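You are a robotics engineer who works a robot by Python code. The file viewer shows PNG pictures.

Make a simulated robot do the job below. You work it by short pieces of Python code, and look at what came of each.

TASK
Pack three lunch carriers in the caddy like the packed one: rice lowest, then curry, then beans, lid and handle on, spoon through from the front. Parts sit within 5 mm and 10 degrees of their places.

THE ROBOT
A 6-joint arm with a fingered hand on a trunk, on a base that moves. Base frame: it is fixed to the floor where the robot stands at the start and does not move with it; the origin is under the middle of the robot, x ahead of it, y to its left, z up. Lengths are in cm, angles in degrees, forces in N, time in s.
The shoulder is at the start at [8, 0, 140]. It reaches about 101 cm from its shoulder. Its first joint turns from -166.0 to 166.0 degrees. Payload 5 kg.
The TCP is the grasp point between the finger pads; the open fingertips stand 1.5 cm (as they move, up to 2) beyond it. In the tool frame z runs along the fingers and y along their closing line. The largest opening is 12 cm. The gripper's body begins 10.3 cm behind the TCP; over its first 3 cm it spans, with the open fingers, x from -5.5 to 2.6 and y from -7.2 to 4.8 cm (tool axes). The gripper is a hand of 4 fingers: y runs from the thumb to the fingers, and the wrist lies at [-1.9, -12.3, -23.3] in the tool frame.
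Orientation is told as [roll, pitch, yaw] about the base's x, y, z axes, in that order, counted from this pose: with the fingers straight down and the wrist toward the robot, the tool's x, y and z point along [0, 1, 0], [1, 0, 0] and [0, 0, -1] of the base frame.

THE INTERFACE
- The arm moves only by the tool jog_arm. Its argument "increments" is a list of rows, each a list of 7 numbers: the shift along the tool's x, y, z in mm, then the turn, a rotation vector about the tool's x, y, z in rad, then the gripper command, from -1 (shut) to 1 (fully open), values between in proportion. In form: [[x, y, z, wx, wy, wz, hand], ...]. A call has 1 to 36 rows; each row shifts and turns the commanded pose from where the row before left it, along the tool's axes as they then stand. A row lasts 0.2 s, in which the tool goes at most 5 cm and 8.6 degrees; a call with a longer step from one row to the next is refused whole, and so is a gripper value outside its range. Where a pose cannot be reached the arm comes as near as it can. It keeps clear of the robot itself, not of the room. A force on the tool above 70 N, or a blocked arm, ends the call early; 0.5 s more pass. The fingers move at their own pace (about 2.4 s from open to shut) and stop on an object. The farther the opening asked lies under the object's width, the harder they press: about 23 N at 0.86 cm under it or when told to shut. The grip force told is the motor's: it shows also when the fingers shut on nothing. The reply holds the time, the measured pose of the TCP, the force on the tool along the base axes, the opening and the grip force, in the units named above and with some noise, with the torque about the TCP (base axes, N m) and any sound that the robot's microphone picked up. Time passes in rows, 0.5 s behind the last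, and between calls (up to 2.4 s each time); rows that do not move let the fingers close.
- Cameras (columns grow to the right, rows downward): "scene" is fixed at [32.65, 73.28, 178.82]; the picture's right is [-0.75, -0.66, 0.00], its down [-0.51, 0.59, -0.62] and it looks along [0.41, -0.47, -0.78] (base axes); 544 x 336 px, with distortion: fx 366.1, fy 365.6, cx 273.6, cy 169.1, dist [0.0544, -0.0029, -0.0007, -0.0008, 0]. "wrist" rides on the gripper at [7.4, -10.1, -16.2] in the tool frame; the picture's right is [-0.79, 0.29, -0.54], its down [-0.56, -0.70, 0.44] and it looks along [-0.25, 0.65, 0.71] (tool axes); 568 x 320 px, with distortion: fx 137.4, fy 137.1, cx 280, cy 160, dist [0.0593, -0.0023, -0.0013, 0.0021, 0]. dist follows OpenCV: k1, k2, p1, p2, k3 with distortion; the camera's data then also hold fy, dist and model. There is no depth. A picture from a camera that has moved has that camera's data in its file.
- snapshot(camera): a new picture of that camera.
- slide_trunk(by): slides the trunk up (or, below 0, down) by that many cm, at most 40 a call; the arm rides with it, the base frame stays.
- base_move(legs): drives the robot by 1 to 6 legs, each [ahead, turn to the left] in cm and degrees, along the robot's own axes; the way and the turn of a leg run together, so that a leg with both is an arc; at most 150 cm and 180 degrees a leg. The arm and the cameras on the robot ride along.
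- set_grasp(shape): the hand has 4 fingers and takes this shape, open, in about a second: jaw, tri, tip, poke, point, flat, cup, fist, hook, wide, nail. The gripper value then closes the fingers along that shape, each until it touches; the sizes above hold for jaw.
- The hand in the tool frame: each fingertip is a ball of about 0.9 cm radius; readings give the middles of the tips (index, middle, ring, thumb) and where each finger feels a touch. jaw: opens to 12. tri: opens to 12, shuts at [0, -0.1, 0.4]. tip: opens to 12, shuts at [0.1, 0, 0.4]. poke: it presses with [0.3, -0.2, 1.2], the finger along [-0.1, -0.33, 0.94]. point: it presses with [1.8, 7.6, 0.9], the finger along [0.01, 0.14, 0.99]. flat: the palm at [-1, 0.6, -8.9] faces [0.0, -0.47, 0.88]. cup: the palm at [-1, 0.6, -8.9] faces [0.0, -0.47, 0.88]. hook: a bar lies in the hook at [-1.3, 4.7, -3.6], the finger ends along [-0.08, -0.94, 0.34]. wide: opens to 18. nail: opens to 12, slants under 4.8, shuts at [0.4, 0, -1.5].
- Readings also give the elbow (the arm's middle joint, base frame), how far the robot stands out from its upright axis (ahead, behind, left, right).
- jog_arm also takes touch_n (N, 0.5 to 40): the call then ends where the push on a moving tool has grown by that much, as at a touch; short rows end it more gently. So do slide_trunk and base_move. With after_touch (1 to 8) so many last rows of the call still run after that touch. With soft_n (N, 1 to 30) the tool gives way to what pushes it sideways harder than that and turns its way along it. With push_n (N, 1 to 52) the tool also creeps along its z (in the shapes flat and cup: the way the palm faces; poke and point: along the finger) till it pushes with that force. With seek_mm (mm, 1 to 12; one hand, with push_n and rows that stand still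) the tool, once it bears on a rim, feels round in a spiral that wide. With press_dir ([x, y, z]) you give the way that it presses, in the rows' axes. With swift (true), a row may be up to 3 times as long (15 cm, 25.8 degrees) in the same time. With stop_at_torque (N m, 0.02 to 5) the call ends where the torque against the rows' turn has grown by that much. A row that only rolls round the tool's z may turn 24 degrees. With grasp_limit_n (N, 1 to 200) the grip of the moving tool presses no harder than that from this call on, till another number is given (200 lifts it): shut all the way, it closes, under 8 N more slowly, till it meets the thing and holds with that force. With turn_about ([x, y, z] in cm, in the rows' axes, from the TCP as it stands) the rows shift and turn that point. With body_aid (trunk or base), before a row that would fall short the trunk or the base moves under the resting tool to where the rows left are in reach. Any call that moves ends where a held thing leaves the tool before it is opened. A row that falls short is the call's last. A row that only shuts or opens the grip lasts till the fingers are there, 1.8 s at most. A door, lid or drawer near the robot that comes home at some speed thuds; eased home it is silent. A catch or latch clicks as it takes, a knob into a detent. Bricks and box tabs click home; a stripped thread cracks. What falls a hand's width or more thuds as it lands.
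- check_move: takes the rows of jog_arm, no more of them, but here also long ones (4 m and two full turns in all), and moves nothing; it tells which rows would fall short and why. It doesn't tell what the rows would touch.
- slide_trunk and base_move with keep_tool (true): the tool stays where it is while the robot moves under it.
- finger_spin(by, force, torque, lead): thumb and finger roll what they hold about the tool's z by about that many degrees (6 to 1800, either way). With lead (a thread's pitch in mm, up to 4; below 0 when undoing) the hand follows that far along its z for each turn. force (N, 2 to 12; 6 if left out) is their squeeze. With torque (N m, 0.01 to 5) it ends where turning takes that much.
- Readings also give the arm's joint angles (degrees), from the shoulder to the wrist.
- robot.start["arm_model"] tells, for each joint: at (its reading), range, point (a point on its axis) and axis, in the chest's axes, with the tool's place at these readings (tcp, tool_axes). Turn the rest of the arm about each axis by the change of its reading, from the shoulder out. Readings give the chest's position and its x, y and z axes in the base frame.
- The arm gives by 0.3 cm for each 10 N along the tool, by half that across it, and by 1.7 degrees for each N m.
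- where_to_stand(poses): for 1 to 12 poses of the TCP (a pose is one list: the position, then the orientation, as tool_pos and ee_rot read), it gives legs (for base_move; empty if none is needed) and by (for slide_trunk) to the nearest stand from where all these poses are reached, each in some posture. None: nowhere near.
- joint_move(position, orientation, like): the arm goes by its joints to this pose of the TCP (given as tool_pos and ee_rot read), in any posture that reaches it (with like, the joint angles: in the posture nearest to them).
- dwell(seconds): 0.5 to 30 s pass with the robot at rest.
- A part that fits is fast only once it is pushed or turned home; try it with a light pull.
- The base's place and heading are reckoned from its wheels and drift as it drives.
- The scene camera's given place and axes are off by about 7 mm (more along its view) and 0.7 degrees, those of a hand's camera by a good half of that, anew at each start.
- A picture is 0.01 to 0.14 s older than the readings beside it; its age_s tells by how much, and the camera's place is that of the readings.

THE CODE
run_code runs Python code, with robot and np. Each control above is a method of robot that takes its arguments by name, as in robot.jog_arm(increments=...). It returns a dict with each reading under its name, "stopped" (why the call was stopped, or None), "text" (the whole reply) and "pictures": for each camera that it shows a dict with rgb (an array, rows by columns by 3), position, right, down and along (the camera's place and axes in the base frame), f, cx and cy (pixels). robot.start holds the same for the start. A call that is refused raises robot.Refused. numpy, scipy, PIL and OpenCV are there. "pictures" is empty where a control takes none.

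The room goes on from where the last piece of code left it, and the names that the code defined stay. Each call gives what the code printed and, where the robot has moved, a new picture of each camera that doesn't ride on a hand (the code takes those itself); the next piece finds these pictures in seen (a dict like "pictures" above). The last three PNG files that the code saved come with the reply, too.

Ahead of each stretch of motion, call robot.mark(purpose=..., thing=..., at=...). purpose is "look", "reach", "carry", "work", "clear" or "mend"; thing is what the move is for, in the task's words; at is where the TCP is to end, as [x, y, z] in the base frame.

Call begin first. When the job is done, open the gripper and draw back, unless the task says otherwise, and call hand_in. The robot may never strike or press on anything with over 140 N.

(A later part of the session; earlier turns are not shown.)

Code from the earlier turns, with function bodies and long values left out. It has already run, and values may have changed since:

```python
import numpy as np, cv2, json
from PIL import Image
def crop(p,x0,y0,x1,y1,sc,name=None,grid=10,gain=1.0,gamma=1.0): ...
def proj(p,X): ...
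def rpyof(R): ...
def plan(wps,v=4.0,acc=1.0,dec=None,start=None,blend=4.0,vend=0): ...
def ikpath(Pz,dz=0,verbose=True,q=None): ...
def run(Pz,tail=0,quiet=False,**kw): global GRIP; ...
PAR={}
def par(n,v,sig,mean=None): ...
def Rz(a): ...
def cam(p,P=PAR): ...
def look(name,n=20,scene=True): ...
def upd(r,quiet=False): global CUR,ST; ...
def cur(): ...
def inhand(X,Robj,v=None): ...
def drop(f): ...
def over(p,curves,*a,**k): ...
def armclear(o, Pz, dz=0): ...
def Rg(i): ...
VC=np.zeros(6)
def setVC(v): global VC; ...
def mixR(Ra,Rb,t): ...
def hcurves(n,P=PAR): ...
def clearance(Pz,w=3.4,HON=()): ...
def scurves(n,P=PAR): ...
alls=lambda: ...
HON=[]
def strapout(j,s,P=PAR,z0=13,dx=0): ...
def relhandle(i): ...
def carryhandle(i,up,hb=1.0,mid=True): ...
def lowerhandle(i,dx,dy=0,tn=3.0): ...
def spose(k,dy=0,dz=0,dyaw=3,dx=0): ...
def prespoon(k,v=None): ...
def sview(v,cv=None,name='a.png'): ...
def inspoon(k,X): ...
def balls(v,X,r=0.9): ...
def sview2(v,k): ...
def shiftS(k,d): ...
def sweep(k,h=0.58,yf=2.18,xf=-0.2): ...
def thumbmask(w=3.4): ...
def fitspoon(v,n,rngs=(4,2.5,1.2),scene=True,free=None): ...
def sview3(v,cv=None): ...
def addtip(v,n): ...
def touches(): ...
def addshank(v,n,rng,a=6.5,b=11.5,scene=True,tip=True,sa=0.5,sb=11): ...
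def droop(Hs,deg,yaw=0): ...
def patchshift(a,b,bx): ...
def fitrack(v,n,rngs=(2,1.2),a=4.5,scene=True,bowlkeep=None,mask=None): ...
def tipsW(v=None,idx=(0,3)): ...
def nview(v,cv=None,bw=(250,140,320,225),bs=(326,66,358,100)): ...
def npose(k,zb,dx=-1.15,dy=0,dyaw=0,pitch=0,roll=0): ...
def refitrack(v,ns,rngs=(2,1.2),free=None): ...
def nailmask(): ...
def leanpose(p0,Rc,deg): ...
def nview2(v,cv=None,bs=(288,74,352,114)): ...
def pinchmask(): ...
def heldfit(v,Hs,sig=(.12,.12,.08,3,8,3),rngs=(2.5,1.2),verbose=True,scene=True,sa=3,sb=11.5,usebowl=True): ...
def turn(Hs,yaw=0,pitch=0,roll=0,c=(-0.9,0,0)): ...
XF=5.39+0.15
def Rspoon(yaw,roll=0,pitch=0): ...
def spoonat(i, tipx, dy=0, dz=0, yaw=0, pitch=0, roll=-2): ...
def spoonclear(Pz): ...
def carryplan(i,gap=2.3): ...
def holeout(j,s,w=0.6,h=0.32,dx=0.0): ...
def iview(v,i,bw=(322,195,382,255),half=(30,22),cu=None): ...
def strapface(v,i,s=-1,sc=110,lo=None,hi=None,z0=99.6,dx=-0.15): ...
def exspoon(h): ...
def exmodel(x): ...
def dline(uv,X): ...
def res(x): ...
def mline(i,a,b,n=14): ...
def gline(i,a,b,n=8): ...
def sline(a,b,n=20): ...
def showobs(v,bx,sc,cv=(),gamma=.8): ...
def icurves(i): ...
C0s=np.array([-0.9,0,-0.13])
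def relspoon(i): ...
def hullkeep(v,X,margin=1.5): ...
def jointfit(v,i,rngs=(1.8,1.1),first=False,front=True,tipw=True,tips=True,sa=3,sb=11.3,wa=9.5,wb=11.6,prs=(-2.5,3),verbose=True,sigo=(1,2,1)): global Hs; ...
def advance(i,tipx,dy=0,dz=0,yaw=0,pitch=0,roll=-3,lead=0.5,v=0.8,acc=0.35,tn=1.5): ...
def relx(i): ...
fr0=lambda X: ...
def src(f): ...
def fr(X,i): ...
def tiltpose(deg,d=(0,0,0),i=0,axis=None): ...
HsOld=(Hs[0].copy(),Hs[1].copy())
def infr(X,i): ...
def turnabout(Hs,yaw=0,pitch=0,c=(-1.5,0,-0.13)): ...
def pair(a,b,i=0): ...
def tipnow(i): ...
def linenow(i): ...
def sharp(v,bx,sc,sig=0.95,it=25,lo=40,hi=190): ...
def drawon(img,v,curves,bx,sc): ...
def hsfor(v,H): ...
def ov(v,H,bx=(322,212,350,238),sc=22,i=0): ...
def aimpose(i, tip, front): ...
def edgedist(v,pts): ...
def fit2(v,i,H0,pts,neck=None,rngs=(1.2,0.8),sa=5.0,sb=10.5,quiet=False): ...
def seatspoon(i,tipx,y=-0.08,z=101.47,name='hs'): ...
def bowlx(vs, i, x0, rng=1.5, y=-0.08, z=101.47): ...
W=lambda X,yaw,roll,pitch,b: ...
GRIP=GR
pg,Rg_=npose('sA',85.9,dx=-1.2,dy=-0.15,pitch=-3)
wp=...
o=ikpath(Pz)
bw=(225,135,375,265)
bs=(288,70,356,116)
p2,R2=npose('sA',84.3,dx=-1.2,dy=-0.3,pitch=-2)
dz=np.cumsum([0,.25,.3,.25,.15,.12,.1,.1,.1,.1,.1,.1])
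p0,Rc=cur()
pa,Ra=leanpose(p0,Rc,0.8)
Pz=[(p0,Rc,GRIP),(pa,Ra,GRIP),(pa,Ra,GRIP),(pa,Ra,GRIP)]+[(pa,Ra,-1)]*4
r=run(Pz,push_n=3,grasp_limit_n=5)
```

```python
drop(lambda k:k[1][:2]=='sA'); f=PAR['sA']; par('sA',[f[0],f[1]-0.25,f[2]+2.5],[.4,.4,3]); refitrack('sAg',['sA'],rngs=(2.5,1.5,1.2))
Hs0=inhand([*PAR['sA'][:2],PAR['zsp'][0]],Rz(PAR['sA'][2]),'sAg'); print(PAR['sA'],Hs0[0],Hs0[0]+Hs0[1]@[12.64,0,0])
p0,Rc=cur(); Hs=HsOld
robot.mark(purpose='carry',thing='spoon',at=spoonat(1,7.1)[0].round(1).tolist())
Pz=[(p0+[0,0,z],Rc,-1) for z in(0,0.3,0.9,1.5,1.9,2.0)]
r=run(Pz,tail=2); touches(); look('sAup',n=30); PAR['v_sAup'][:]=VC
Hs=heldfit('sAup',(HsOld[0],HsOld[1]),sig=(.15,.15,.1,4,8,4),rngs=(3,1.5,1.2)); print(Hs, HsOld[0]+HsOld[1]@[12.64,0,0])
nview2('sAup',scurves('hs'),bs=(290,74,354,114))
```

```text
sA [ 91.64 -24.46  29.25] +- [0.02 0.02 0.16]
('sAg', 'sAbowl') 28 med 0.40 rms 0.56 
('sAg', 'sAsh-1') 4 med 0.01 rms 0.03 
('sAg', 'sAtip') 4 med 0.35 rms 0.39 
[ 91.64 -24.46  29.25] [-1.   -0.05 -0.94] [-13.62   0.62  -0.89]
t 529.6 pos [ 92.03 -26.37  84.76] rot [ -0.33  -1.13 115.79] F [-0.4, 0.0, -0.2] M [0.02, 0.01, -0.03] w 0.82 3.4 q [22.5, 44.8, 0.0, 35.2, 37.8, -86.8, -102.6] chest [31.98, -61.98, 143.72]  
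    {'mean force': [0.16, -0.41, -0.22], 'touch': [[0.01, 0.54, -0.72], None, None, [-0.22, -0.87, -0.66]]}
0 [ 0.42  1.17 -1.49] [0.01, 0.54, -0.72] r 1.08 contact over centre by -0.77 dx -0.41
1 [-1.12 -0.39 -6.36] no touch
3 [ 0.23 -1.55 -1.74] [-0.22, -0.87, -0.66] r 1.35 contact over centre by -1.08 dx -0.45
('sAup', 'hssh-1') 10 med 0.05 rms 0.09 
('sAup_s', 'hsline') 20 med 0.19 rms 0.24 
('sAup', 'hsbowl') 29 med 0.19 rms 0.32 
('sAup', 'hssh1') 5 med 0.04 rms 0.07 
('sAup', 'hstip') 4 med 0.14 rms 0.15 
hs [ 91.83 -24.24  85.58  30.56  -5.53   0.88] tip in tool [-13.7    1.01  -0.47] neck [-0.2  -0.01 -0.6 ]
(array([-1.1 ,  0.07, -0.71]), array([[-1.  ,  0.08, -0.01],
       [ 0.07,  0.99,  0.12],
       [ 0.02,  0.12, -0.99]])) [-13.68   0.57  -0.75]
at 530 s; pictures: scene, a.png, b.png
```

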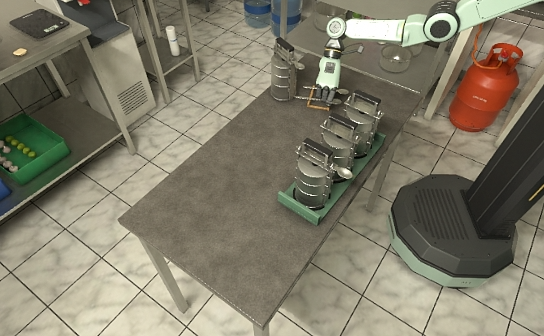

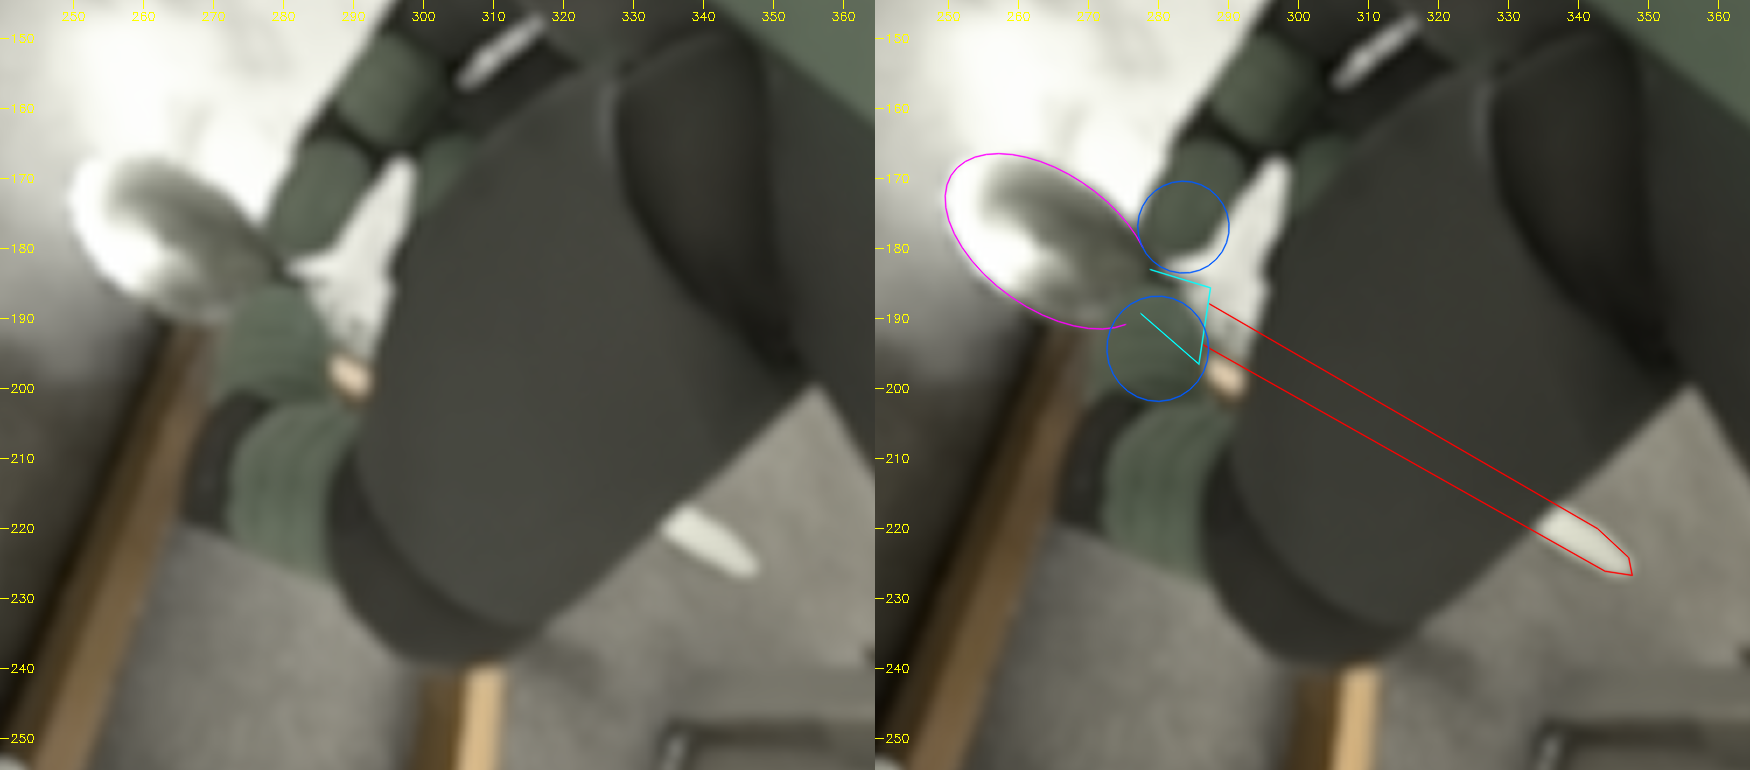

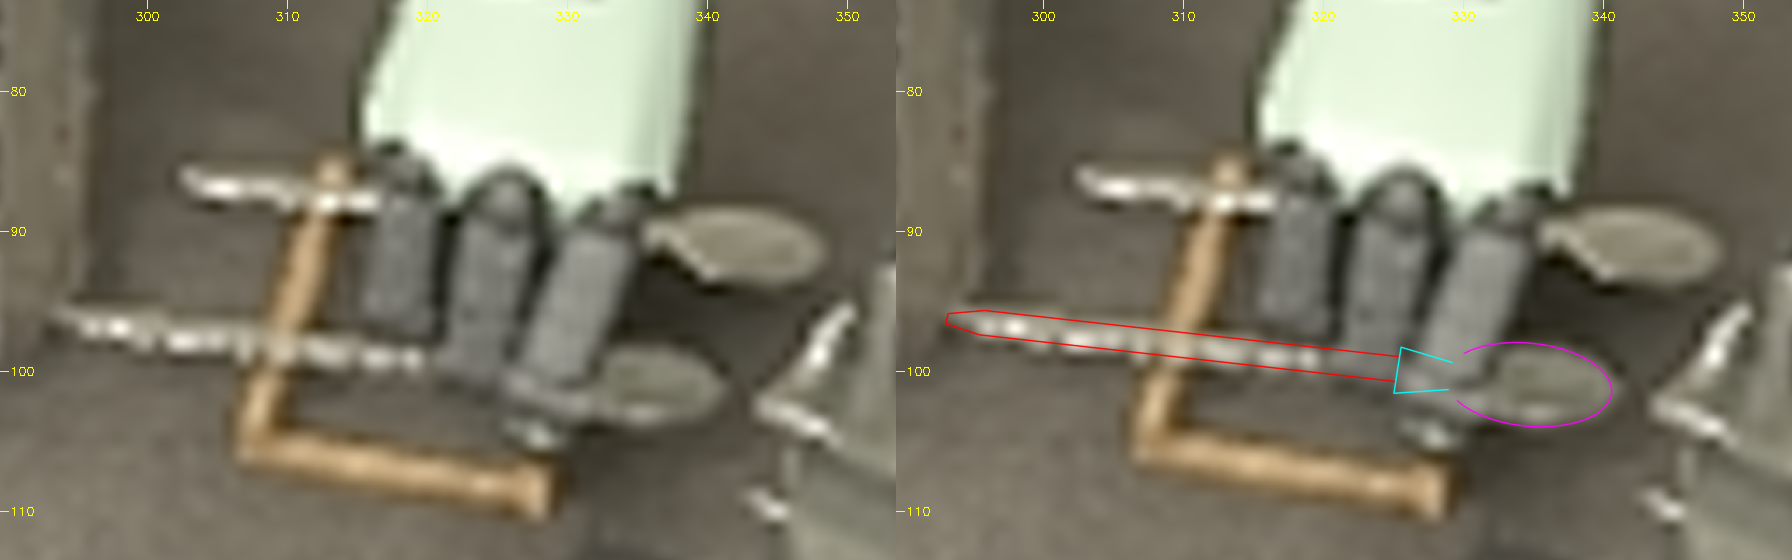

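```python
upd(robot.dwell(seconds=2)); touches(); look('sAup2',n=30); PAR['v_sAup2'][:]=VC
a,b='sAup','sAup2'; print('tip',patchshift(a,b,(338,216,351,230)),'bowl',patchshift(a,b,(250,166,272,190)),'thumb',patchshift(a,b,(266,200,284,212)))
Hs=heldfit('sAup2',Hs,sig=(.05,.05,.04,3,6,3),rngs=(1.5,1.2)); print(Hs)
ZH=101.62
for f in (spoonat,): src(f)
print(PAR['g1'],PAR['m1'],PAR['g2'],PAR['m2'],PAR['t1'],PAR['t2'])
Pz=carryplan(1)
```

```text
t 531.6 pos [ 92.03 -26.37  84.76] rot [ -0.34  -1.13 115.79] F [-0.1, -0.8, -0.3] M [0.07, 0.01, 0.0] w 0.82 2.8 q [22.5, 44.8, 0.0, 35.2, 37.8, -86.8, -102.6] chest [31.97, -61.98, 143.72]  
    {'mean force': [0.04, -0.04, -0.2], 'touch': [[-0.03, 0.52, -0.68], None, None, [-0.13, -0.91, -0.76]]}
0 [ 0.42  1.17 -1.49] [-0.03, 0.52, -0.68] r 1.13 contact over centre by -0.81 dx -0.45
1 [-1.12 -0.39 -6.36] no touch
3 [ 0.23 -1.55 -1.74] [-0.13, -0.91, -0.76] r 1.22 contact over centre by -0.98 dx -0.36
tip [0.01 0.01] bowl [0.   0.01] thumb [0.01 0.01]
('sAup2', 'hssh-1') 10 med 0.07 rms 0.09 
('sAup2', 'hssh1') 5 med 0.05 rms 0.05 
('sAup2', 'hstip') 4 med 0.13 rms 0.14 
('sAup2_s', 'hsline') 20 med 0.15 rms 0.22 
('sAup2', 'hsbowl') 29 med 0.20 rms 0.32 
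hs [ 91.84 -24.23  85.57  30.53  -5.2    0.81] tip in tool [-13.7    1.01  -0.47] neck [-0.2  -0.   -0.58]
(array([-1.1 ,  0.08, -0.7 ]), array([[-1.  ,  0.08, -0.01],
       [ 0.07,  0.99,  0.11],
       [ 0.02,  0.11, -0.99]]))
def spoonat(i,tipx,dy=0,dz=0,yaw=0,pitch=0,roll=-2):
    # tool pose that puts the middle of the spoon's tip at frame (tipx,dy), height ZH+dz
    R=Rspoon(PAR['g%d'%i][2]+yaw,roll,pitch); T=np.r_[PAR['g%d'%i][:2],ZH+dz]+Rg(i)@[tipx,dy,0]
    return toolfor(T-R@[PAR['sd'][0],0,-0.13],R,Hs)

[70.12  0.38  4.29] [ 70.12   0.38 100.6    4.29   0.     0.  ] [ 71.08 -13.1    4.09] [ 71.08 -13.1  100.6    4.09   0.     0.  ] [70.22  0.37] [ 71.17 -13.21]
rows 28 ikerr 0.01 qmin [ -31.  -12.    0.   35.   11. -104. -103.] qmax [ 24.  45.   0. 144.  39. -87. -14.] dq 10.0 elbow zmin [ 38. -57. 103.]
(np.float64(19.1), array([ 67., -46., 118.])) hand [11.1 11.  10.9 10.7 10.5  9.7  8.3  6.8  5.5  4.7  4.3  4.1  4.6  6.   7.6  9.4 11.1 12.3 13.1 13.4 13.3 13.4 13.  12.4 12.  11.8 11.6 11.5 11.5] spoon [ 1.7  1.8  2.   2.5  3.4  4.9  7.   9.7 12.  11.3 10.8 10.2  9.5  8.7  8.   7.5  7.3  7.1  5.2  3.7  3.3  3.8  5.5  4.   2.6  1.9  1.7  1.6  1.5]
at 532 s; pictures: scene
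```

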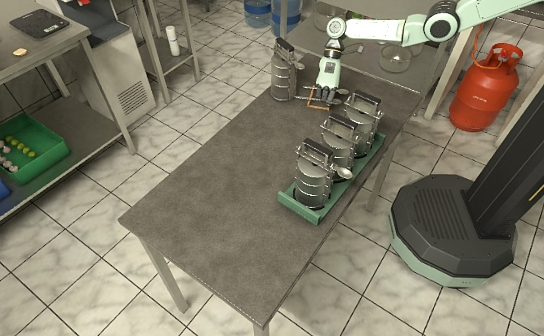

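```python
camT=np.array([7.4,-10.1,-16.2]); n_=Hs[0]+Hs[1]@C0s; Hs=(Hs[0]-0.22*(n_-camT)/np.linalg.norm(n_-camT),Hs[1]); print(Hs[0]+Hs[1]@C0s)
Pz=carryplan(1); r=run(Pz,tail=1); touches()
look('sAh',n=30); PAR['v_sAh'][:]=VC; hsfor('sAh',Hs); v='sAh'; i=1
print('tip',patchshift('sAup2',v,(338,216,345,226)),'bowl',patchshift('sAup2',v,(250,166,272,190)))
bx=(320,200,410,275); Image.fromarray(np.hstack([crop(cam(v),*bx,10,gamma=.8),over(cam(v),icurves(i),bx,10)])).save('a.png')
u=np.round(proj(cam(v+'_s'),np.r_[PAR['g%d'%i][:2],101]+Rg(i)@[-4,0,0])[0]).astype(int); bx=(u[0]-38,u[1]-30,u[0]+46,u[1]+26)
Image.fromarray(np.hstack([crop(cam(v+'_s'),*bx,11,gamma=.8),over(cam(v+'_s'),icurves(i),bx,11)])).save('b.png')
```

```text
[-0.12 -0.11 -0.75]
rows 27 ikerr 0.00 qmin [ -31.  -12.    0.   35.   11. -104. -103.] qmax [ 24.  45.   0. 143.  39. -87. -15.] dq 10.0 elbow zmin [ 38. -57. 103.]
(np.float64(19.1), array([ 67., -46., 118.])) hand [11.1 11.  10.9 10.7 10.4  9.5  7.9  6.4  5.1  4.4  4.   4.1  5.   6.8  8.4 10.3 11.7 12.7 13.2 13.1 13.3 13.  12.3 11.9 11.7 11.5 11.4 11.4] spoon [ 1.7  1.8  2.1  2.6  3.6  5.3  7.6 10.6 11.8 11.2 10.6 10.   9.2  8.3  7.6  7.4  7.2  5.9  4.   3.4  3.5  5.1  4.3  2.7  1.9  1.7  1.6  1.5]
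t 537.4 pos [ 49.91  -2.31 100.67] rot [-0.84 -4.39 89.3 ] F [0.0, 0.7, 0.6] M [0.04, 0.01, -0.02] w 0.7 4.4 q [-31.4, 13.8, 0.0, 114.3, 10.9, -88.0, -14.2] chest [31.95, -61.98, 143.72]  
    {'touch': [[0.22, 0.68, -0.65], None, None, [0.13, -0.92, -0.71]]}
0 [ 0.44  1.16 -1.4 ] [0.22, 0.68, -0.65] r 0.92 contact over centre by -0.75 dx -0.22
1 [-1.08 -0.43 -6.71] no touch
3 [ 0.23 -1.55 -1.74] [0.13, -0.92, -0.71] r 1.21 contact over centre by -1.03 dx -0.10
tip [0.01 0.01] bowl [0.86 0.01]
at 537 s; pictures: scene, a.png, b.png
```

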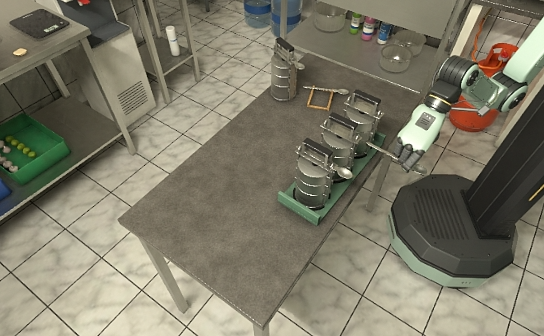

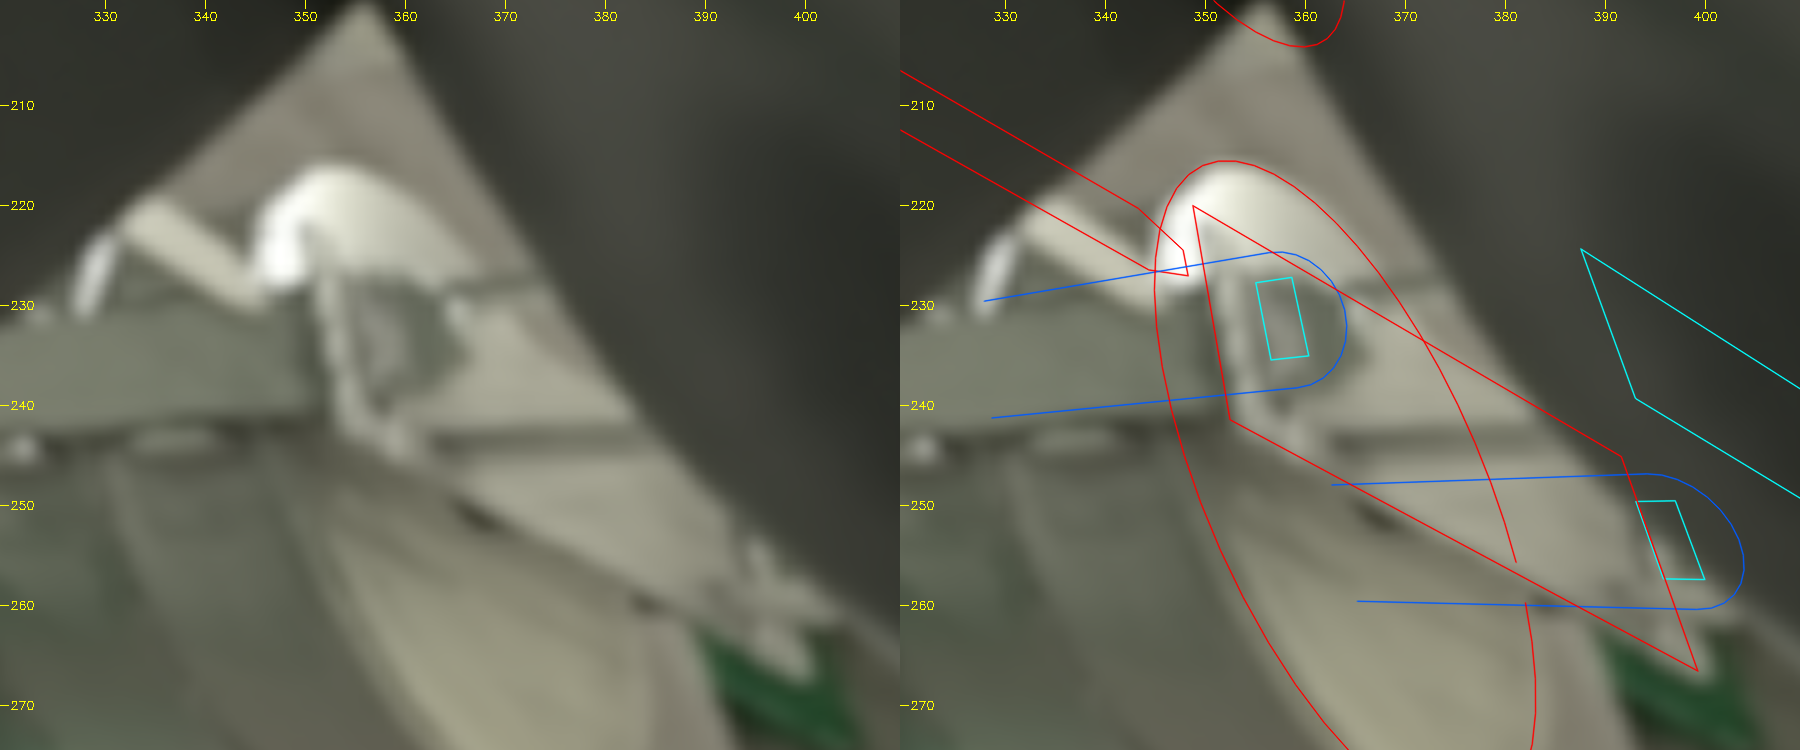

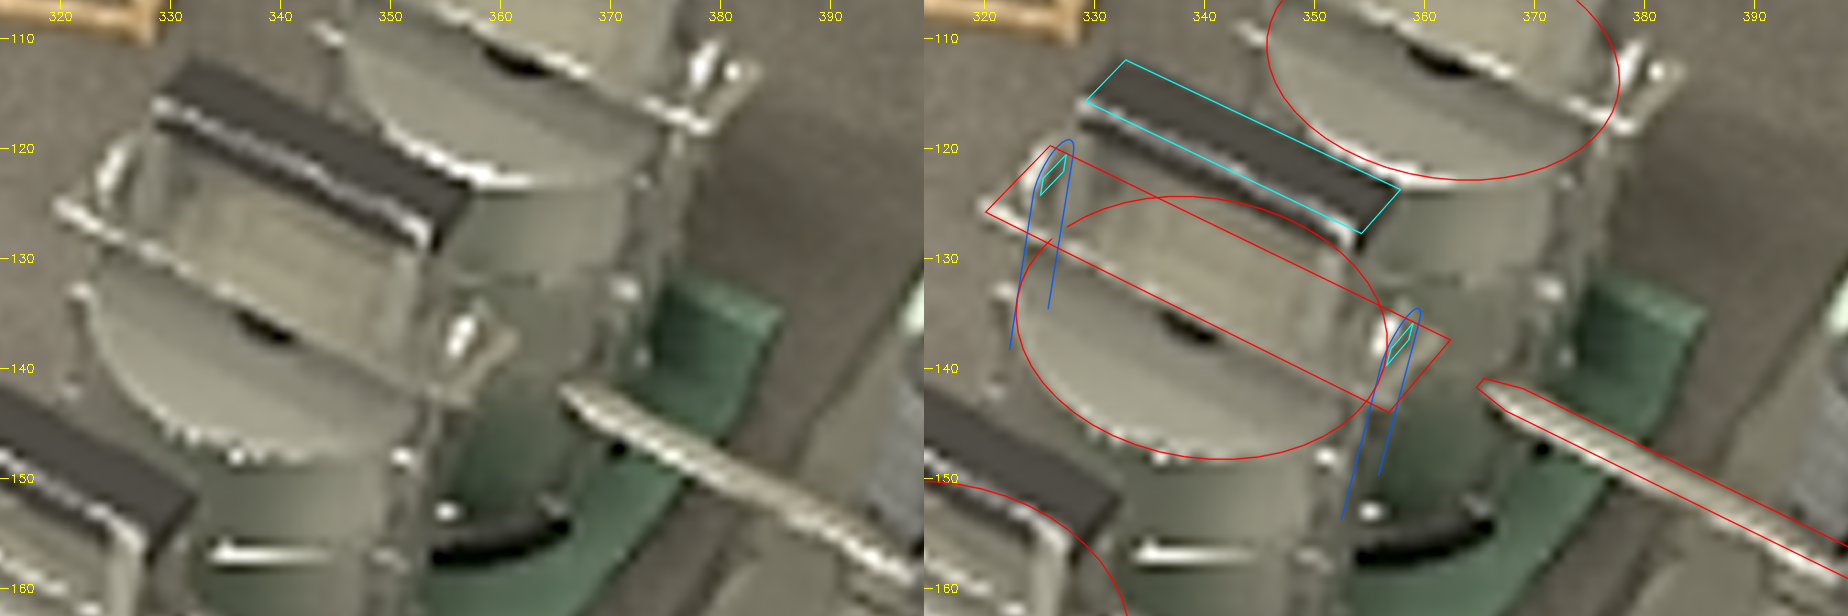

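```python
HA0=(Hs[0].copy(),Hs[1].copy()); VC0=VC.copy()
Hs=turnabout(HA0,-1.3,1.7); VC[:3]=VC0[:3]+[-0.05,0.2,0.05]
PAR['m1'][2]=100.69
jointfit('sAh',1,rngs=(2.2,1.5,1.0),first=True,tipw=False,sigo=(2,4,2))
hsfor('sAh',Hs); bx=(326,210,372,250); im=sharp('sAh',bx,20,it=15,lo=60,hi=230)
Image.fromarray(np.hstack([im,drawon(im,'sAh',[scurves('hs')[0],(holeout(1,-1),1),(strapout(1,-1,z0=14,dx=-0.15),3),(hcurves('m1')[0],4)],bx,20)])).save('c.png')
```

```text
('sAh', 'pf') 8 med 0.07 rms 0.11 
('sAh', 'gl') 4 med 0.10 rms 0.25 
('sAh', 'pr') 14 med 0.15 rms 0.20 
('sAh', 'lid1') 15 med 0.24 rms 0.38 
('sAh', 'sr') 8 med 0.15 rms 0.19 
('sAh', 'sl') 5 med 0.24 rms 0.27 
('sAh', 'sb') 25 med 0.26 rms 0.45 
('sAh_s', 'pl') 29 med 0.10 rms 0.17 
('sAh_s', 'pf') 8 med 0.25 rms 0.28 
('sAh_s', 'sl') 24 med 0.11 rms 0.25 
('sAh_s', 'st') 4 med 0.22 rms 0.22 
VC [-0.16  0.1   0.04 -0.04  0.28  0.08] m1 [ 70.25   0.35 100.72   4.52  -0.26  -0.18] g1 [70.23  0.33  4.41] tip in tool [-13.66   0.27  -0.41] neck [-0.13 -0.13 -0.75]
tip [ -8.18  -0.45 101.14] | near y -0.60 over plate 0.09 | far y -1.16 over plate -0.19 | yaw -2.98 roll -8.4 pitch 1.30 plate z 100.99 101.02
at 537 s; pictures: a.png, b.png, c.png
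```

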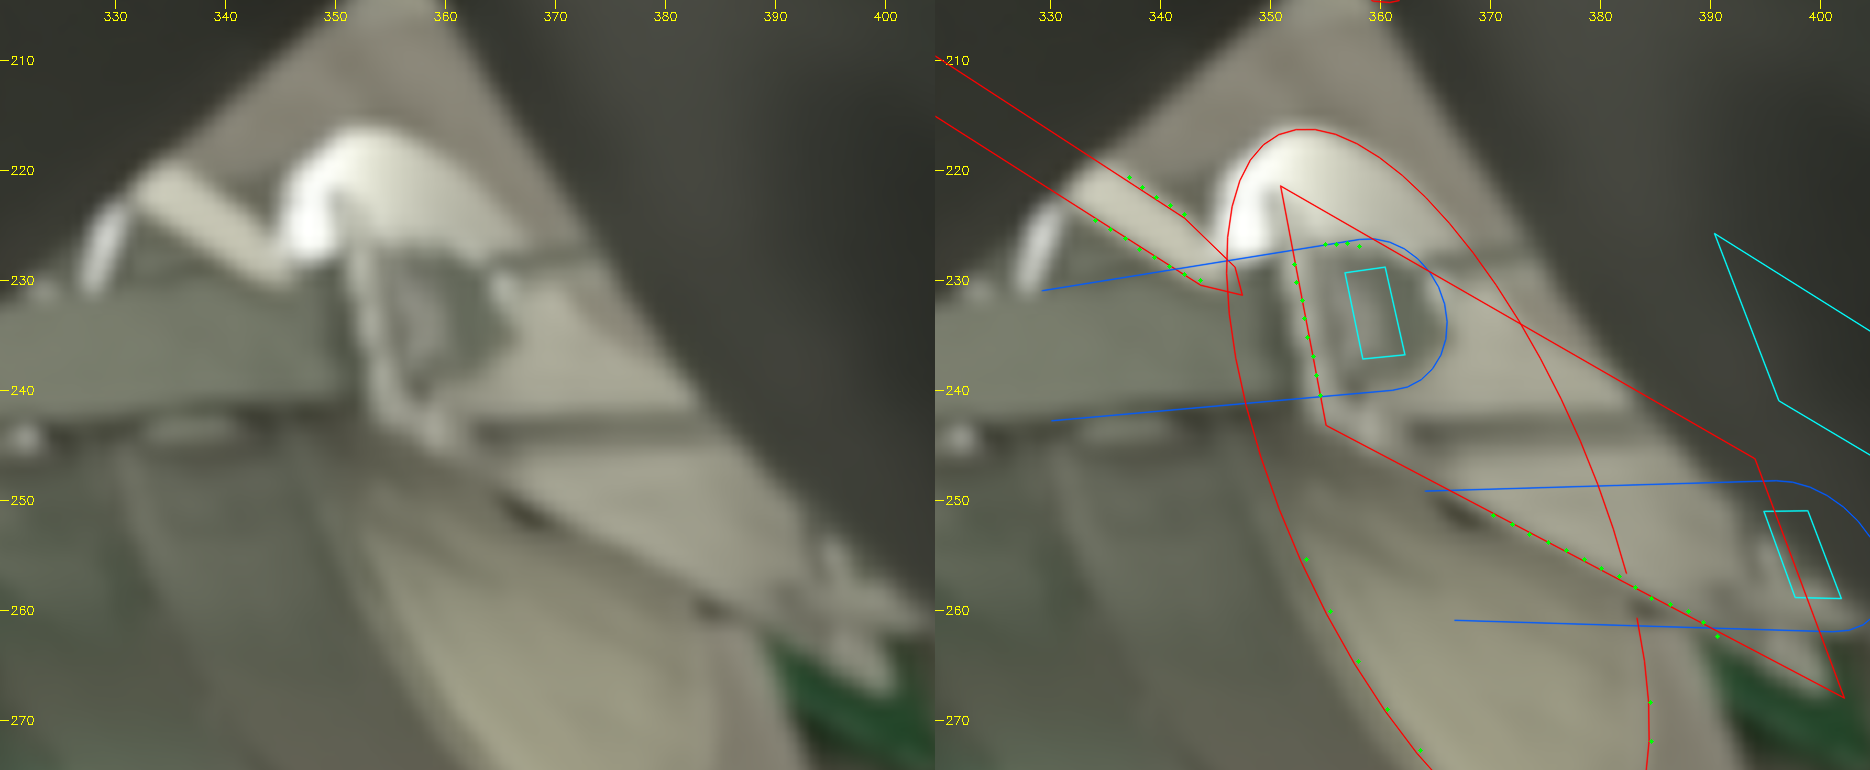

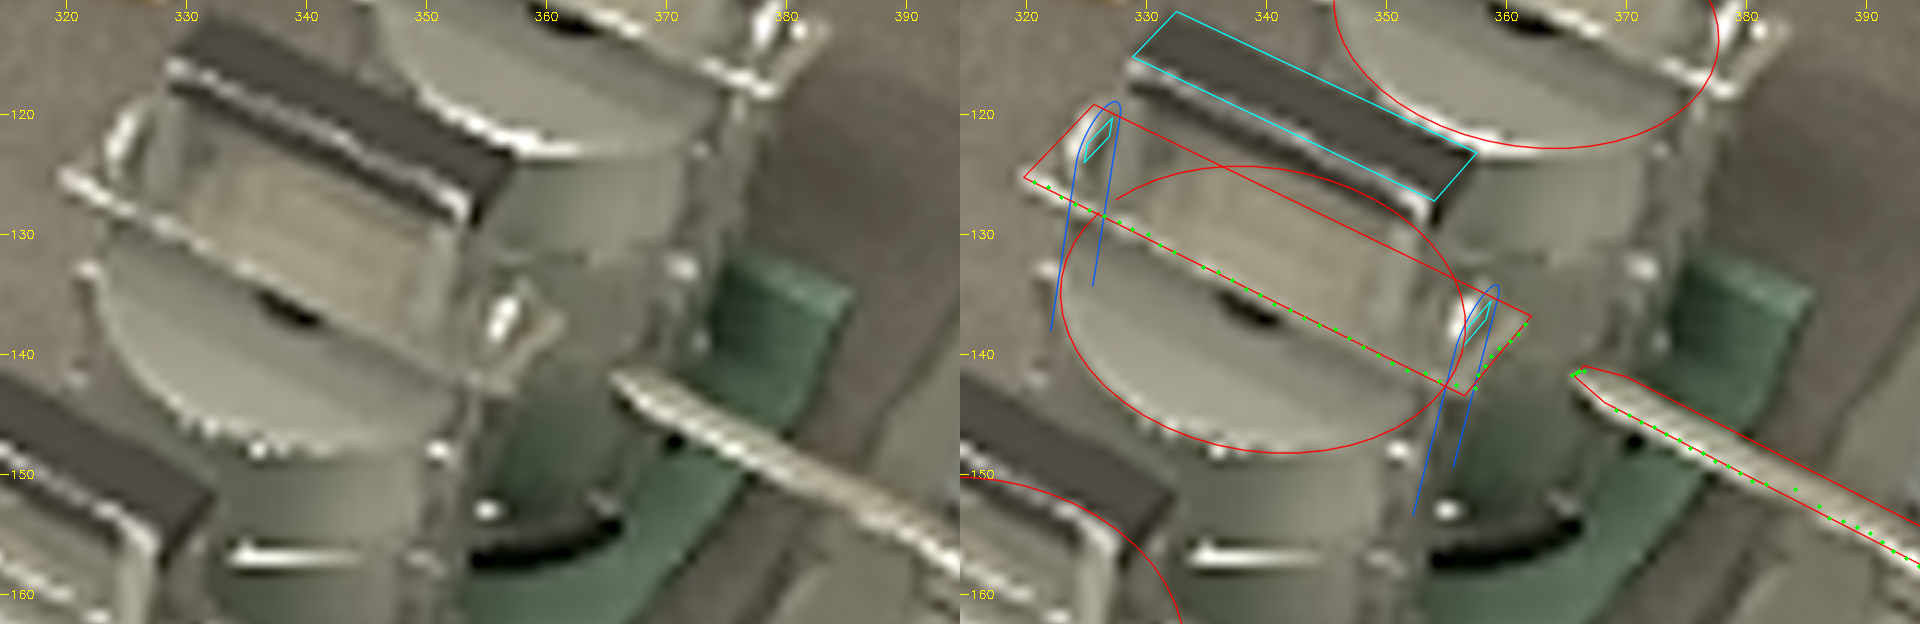

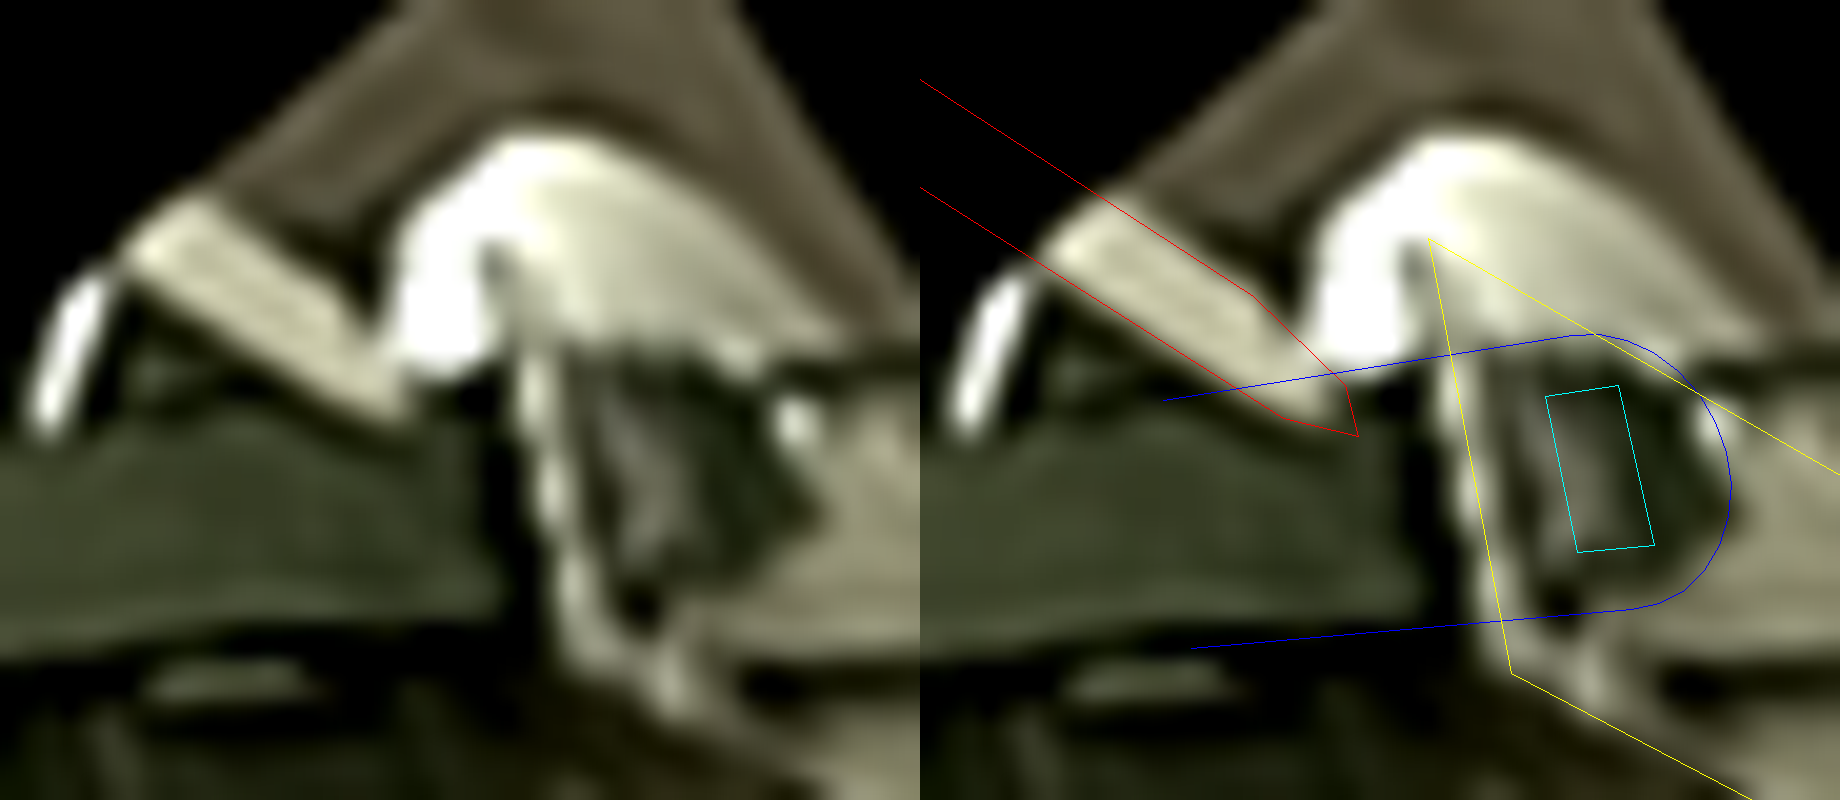

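```python
ZH=101.5
advance(1,-XF-0.45,dy=-0.03,dz=0,roll=-3,lead=1.3,v=0.8)
look('sAh2',n=30); jointfit('sAh2',1,rngs=(1.5,1.0),first=False,tipw=False,wa=9.3,wb=11.0)
def frontview(v,i):
    hsfor(v,Hs); bx=(322,208,364,246); im=sharp(v,bx,20,it=15,lo=60,hi=230)
    Image.fromarray(np.hstack([im,drawon(im,v,[scurves('hs')[0],(holeout(i,-1),1),(strapout(i,-1,z0=14,dx=-0.15),3),(hcurves('m%d'%i)[0],4)],bx,20)])).save('c.png')
frontview('sAh2',1)
```

```text
rows 9 d [ 2.18 -0.07  0.07] [ 5.42 -1.07  2.95]
t 539.6 pos [ 52.07  -2.31 100.93] rot [-1.85 -9.76 92.36] F [-0.4, 0.0, -0.4] M [-0.02, 0.0, 0.0] w 0.61 4.6 q [-27.0, 11.7, 0.0, 115.2, 16.7, -82.7, -20.8] chest [31.95, -61.98, 143.72]  
    {'touch': [[0.1, 0.59, -0.76], None, None, [0.26, -0.9, -0.69]]}
0 [ 0.44  1.16 -1.4 ] [0.1, 0.59, -0.76] r 0.92 contact over centre by -0.64 dx -0.34
1 [-1.08 -0.43 -6.71] no touch
3 [ 0.26 -1.61 -1.64] [0.26, -0.9, -0.69] r 1.19 contact over centre by -0.95 dx 0.00
('sAh2', 'pf') 4 med 0.21 rms 0.23 
('sAh2', 'pr') 13 med 0.24 rms 0.35 
('sAh2', 'lid1') 15 med 0.62 rms 0.60 
('sAh2', 'sr') 7 med 0.25 rms 0.27 
('sAh2', 'sb') 23 med 0.34 rms 0.44 
('sAh2_s', 'pl') 29 med 0.10 rms 0.17 
('sAh2_s', 'pf') 6 med 0.40 rms 0.45 
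('sAh2_s', 'sl') 23 med 0.37 rms 0.41 
('sAh2_s', 'st') 4 med 0.12 rms 0.12 
VC [-0.16  0.    0.05 -0.04  0.22  0.05] m1 [ 70.25   0.35 100.72   4.52  -0.26  -0.18] g1 [70.23  0.33  4.41] tip in tool [-13.69   0.35  -0.47] neck [-0.16 -0.15 -0.74]
tip [ -5.99  -0.   101.76] | near y 0.00 over plate 0.77 | far y 0.06 over plate 0.80 | yaw 0.31 roll -2.8 pitch -0.29 plate z 100.99 101.02
at 540 s; pictures: scene, a.png, b.png, c.png
```

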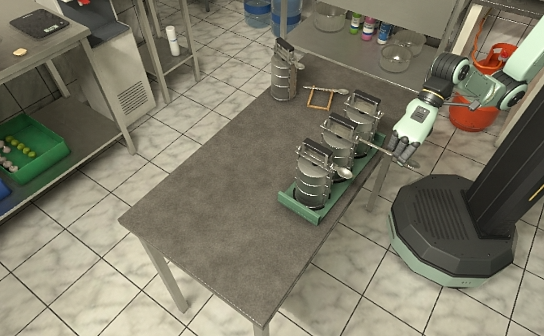

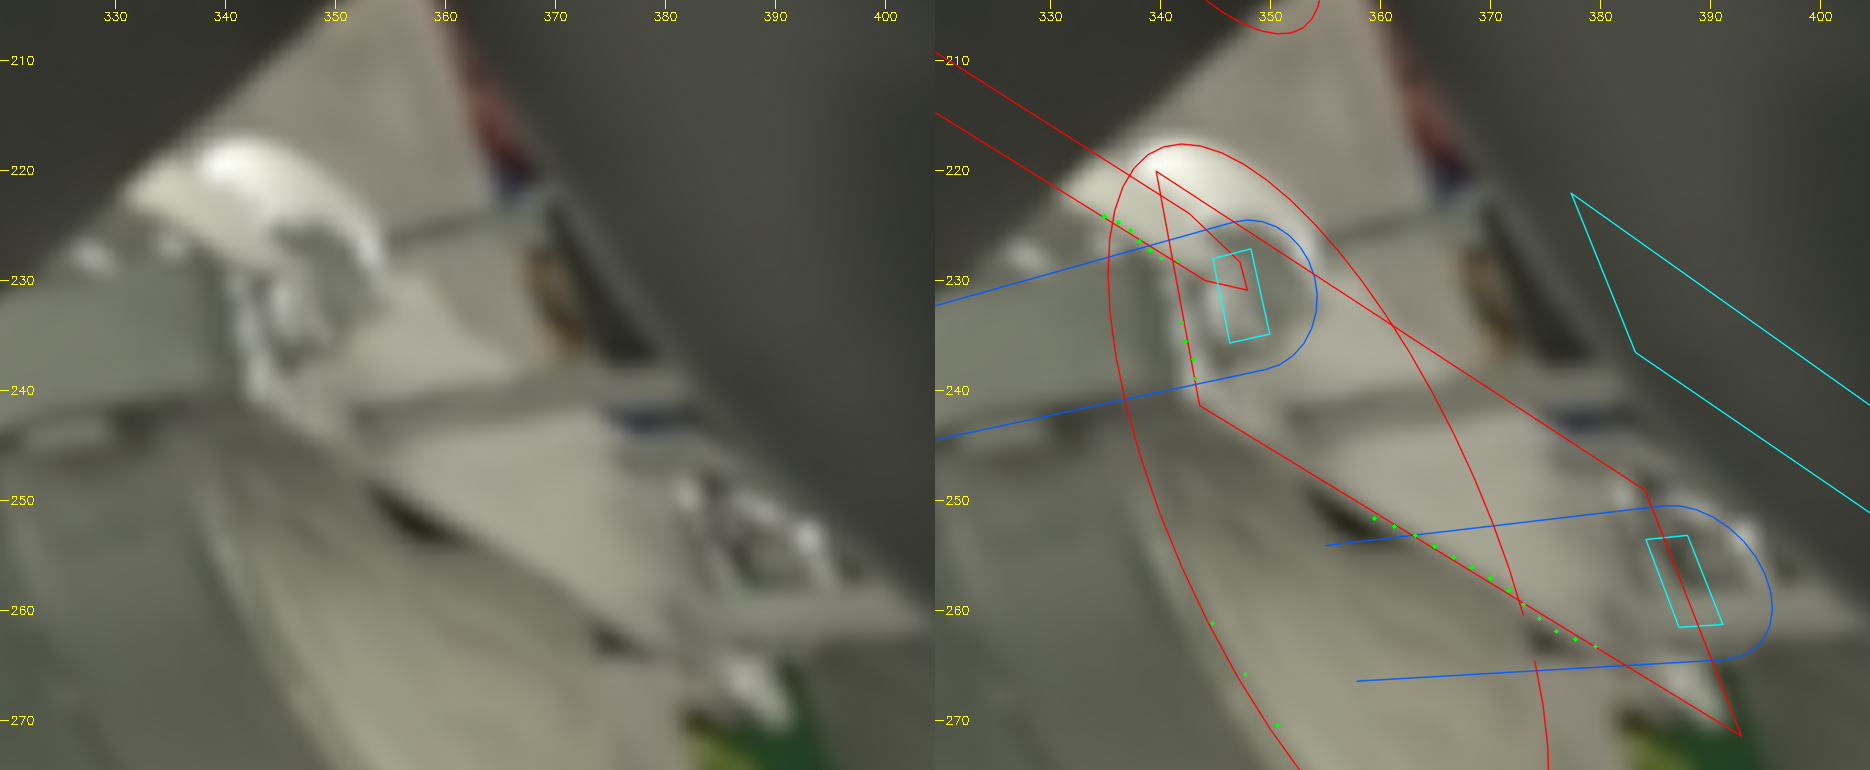

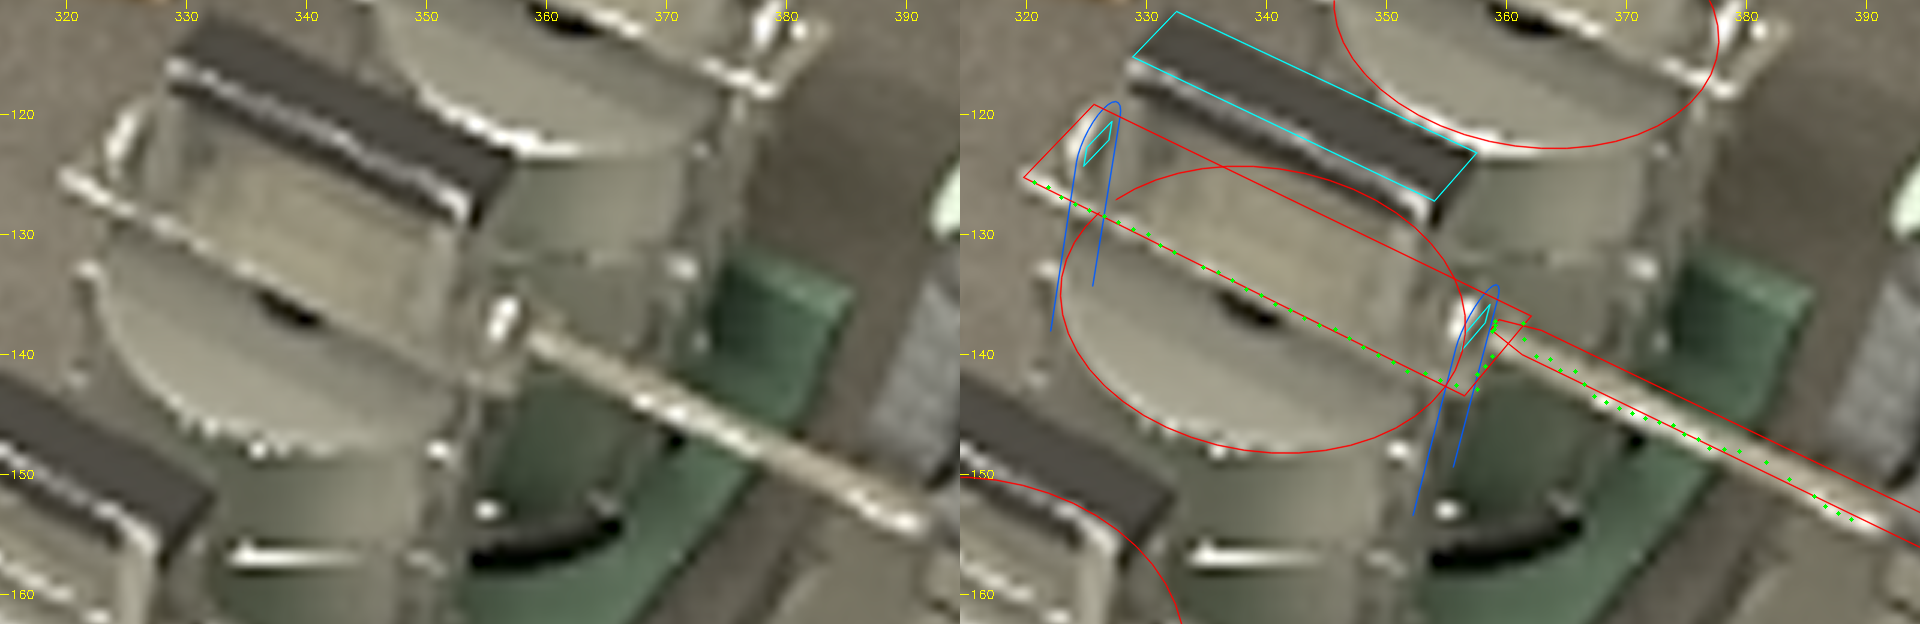

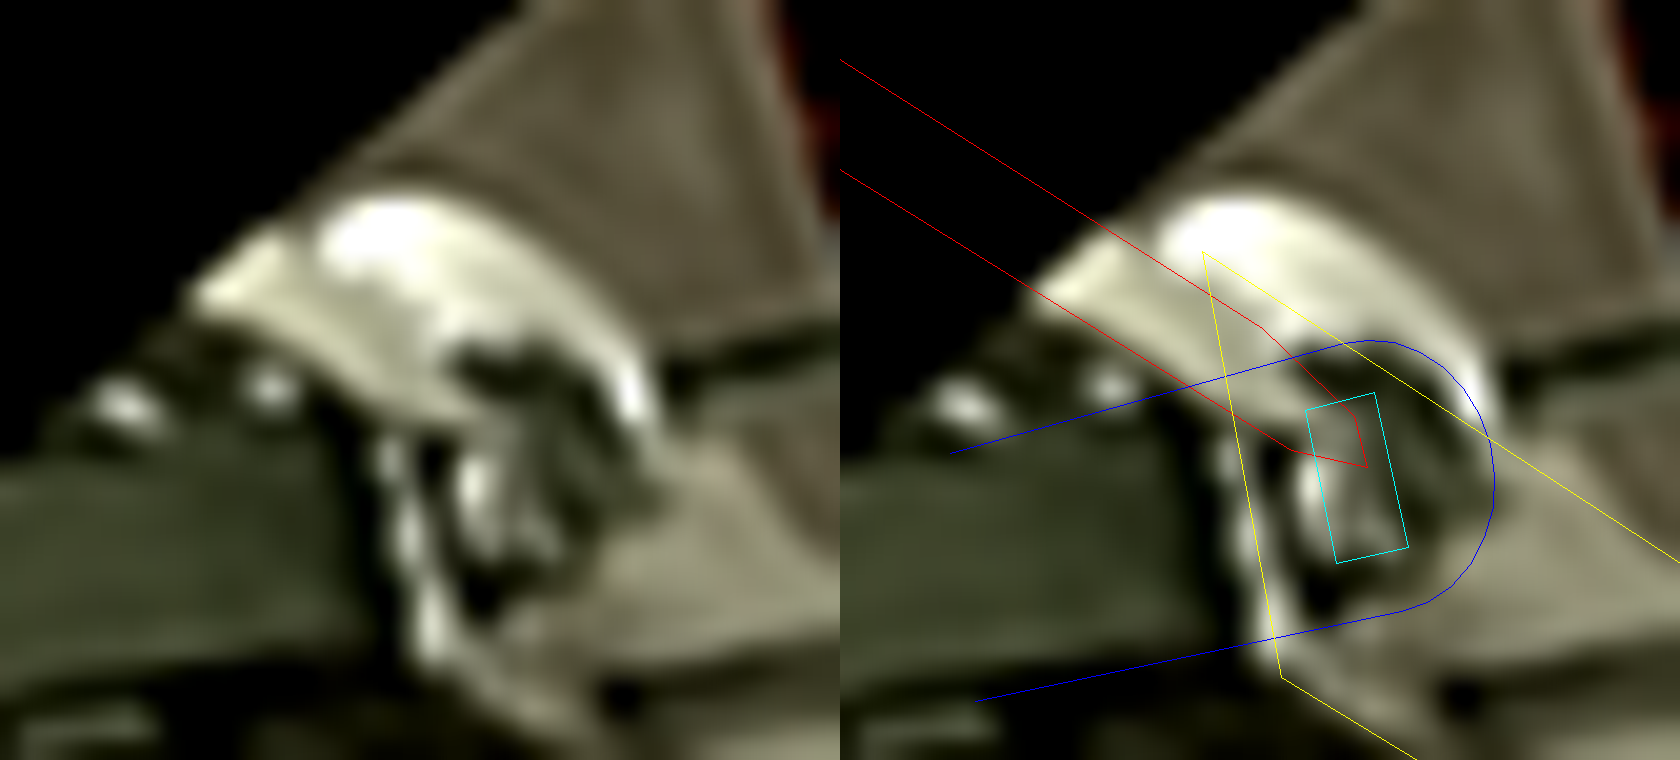

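```python
ZH=101.46
advance(1,-XF-0.22,dy=-0.08,dz=0,roll=-3,lead=0.15,v=0.3,acc=0.2)
look('sAh3',n=30); jointfit('sAh3',1,rngs=(1.5,1.0),first=False,tipw=False,tips=False,wa=9.3,wb=11.0); frontview('sAh3',1)
```

```text
rows 3 d [ 0.23  0.01 -0.23] [-0.26  0.27 -0.31]
t 540.6 pos [ 52.28  -2.31 100.62] rot [-1.81 -9.77 92.27] F [0.4, 0.3, -0.1] M [0.01, -0.04, 0.01] w 0.61 4.7 q [-26.8, 11.6, 0.0, 114.7, 16.8, -82.2, -21.1] chest [31.95, -61.97, 143.72]  
    {'touch': [[0.11, 0.53, -0.66], None, None, [0.21, -0.9, -0.72]]}
0 [ 0.44  1.16 -1.4 ] [0.11, 0.53, -0.66] r 1.03 contact over centre by -0.74 dx -0.33
1 [-1.08 -0.43 -6.71] no touch
3 [ 0.26 -1.61 -1.64] [0.21, -0.9, -0.72] r 1.16 contact over centre by -0.92 dx -0.05
('sAh3', 'pf') 4 med 0.20 rms 0.30 
('sAh3', 'pr') 14 med 0.14 rms 0.33 
('sAh3', 'lid1') 12 med 0.43 rms 0.47 
('sAh3', 'sr') 7 med 0.14 rms 0.16 
('sAh3', 'sb') 26 med 0.36 rms 0.44 
('sAh3_s', 'pl') 29 med 0.10 rms 0.17 
('sAh3_s', 'pf') 6 med 0.35 rms 0.49 
('sAh3_s', 'sl') 23 med 0.32 rms 0.34 
VC [-0.23  0.06  0.11 -0.04  0.17  0.05] m1 [ 70.25   0.35 100.72   4.52  -0.26  -0.18] g1 [70.23  0.33  4.41] tip in tool [-13.7    0.34  -0.43] neck [-0.17 -0.15 -0.73]
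tip [ -5.84   0.02 101.46] | near y 0.02 over plate 0.47 | far y 0.07 over plate 0.47 | yaw 0.24 roll -2.3 pitch -0.14 plate z 100.99 101.02
at 541 s; pictures: scene, a.png, b.png, c.png
```

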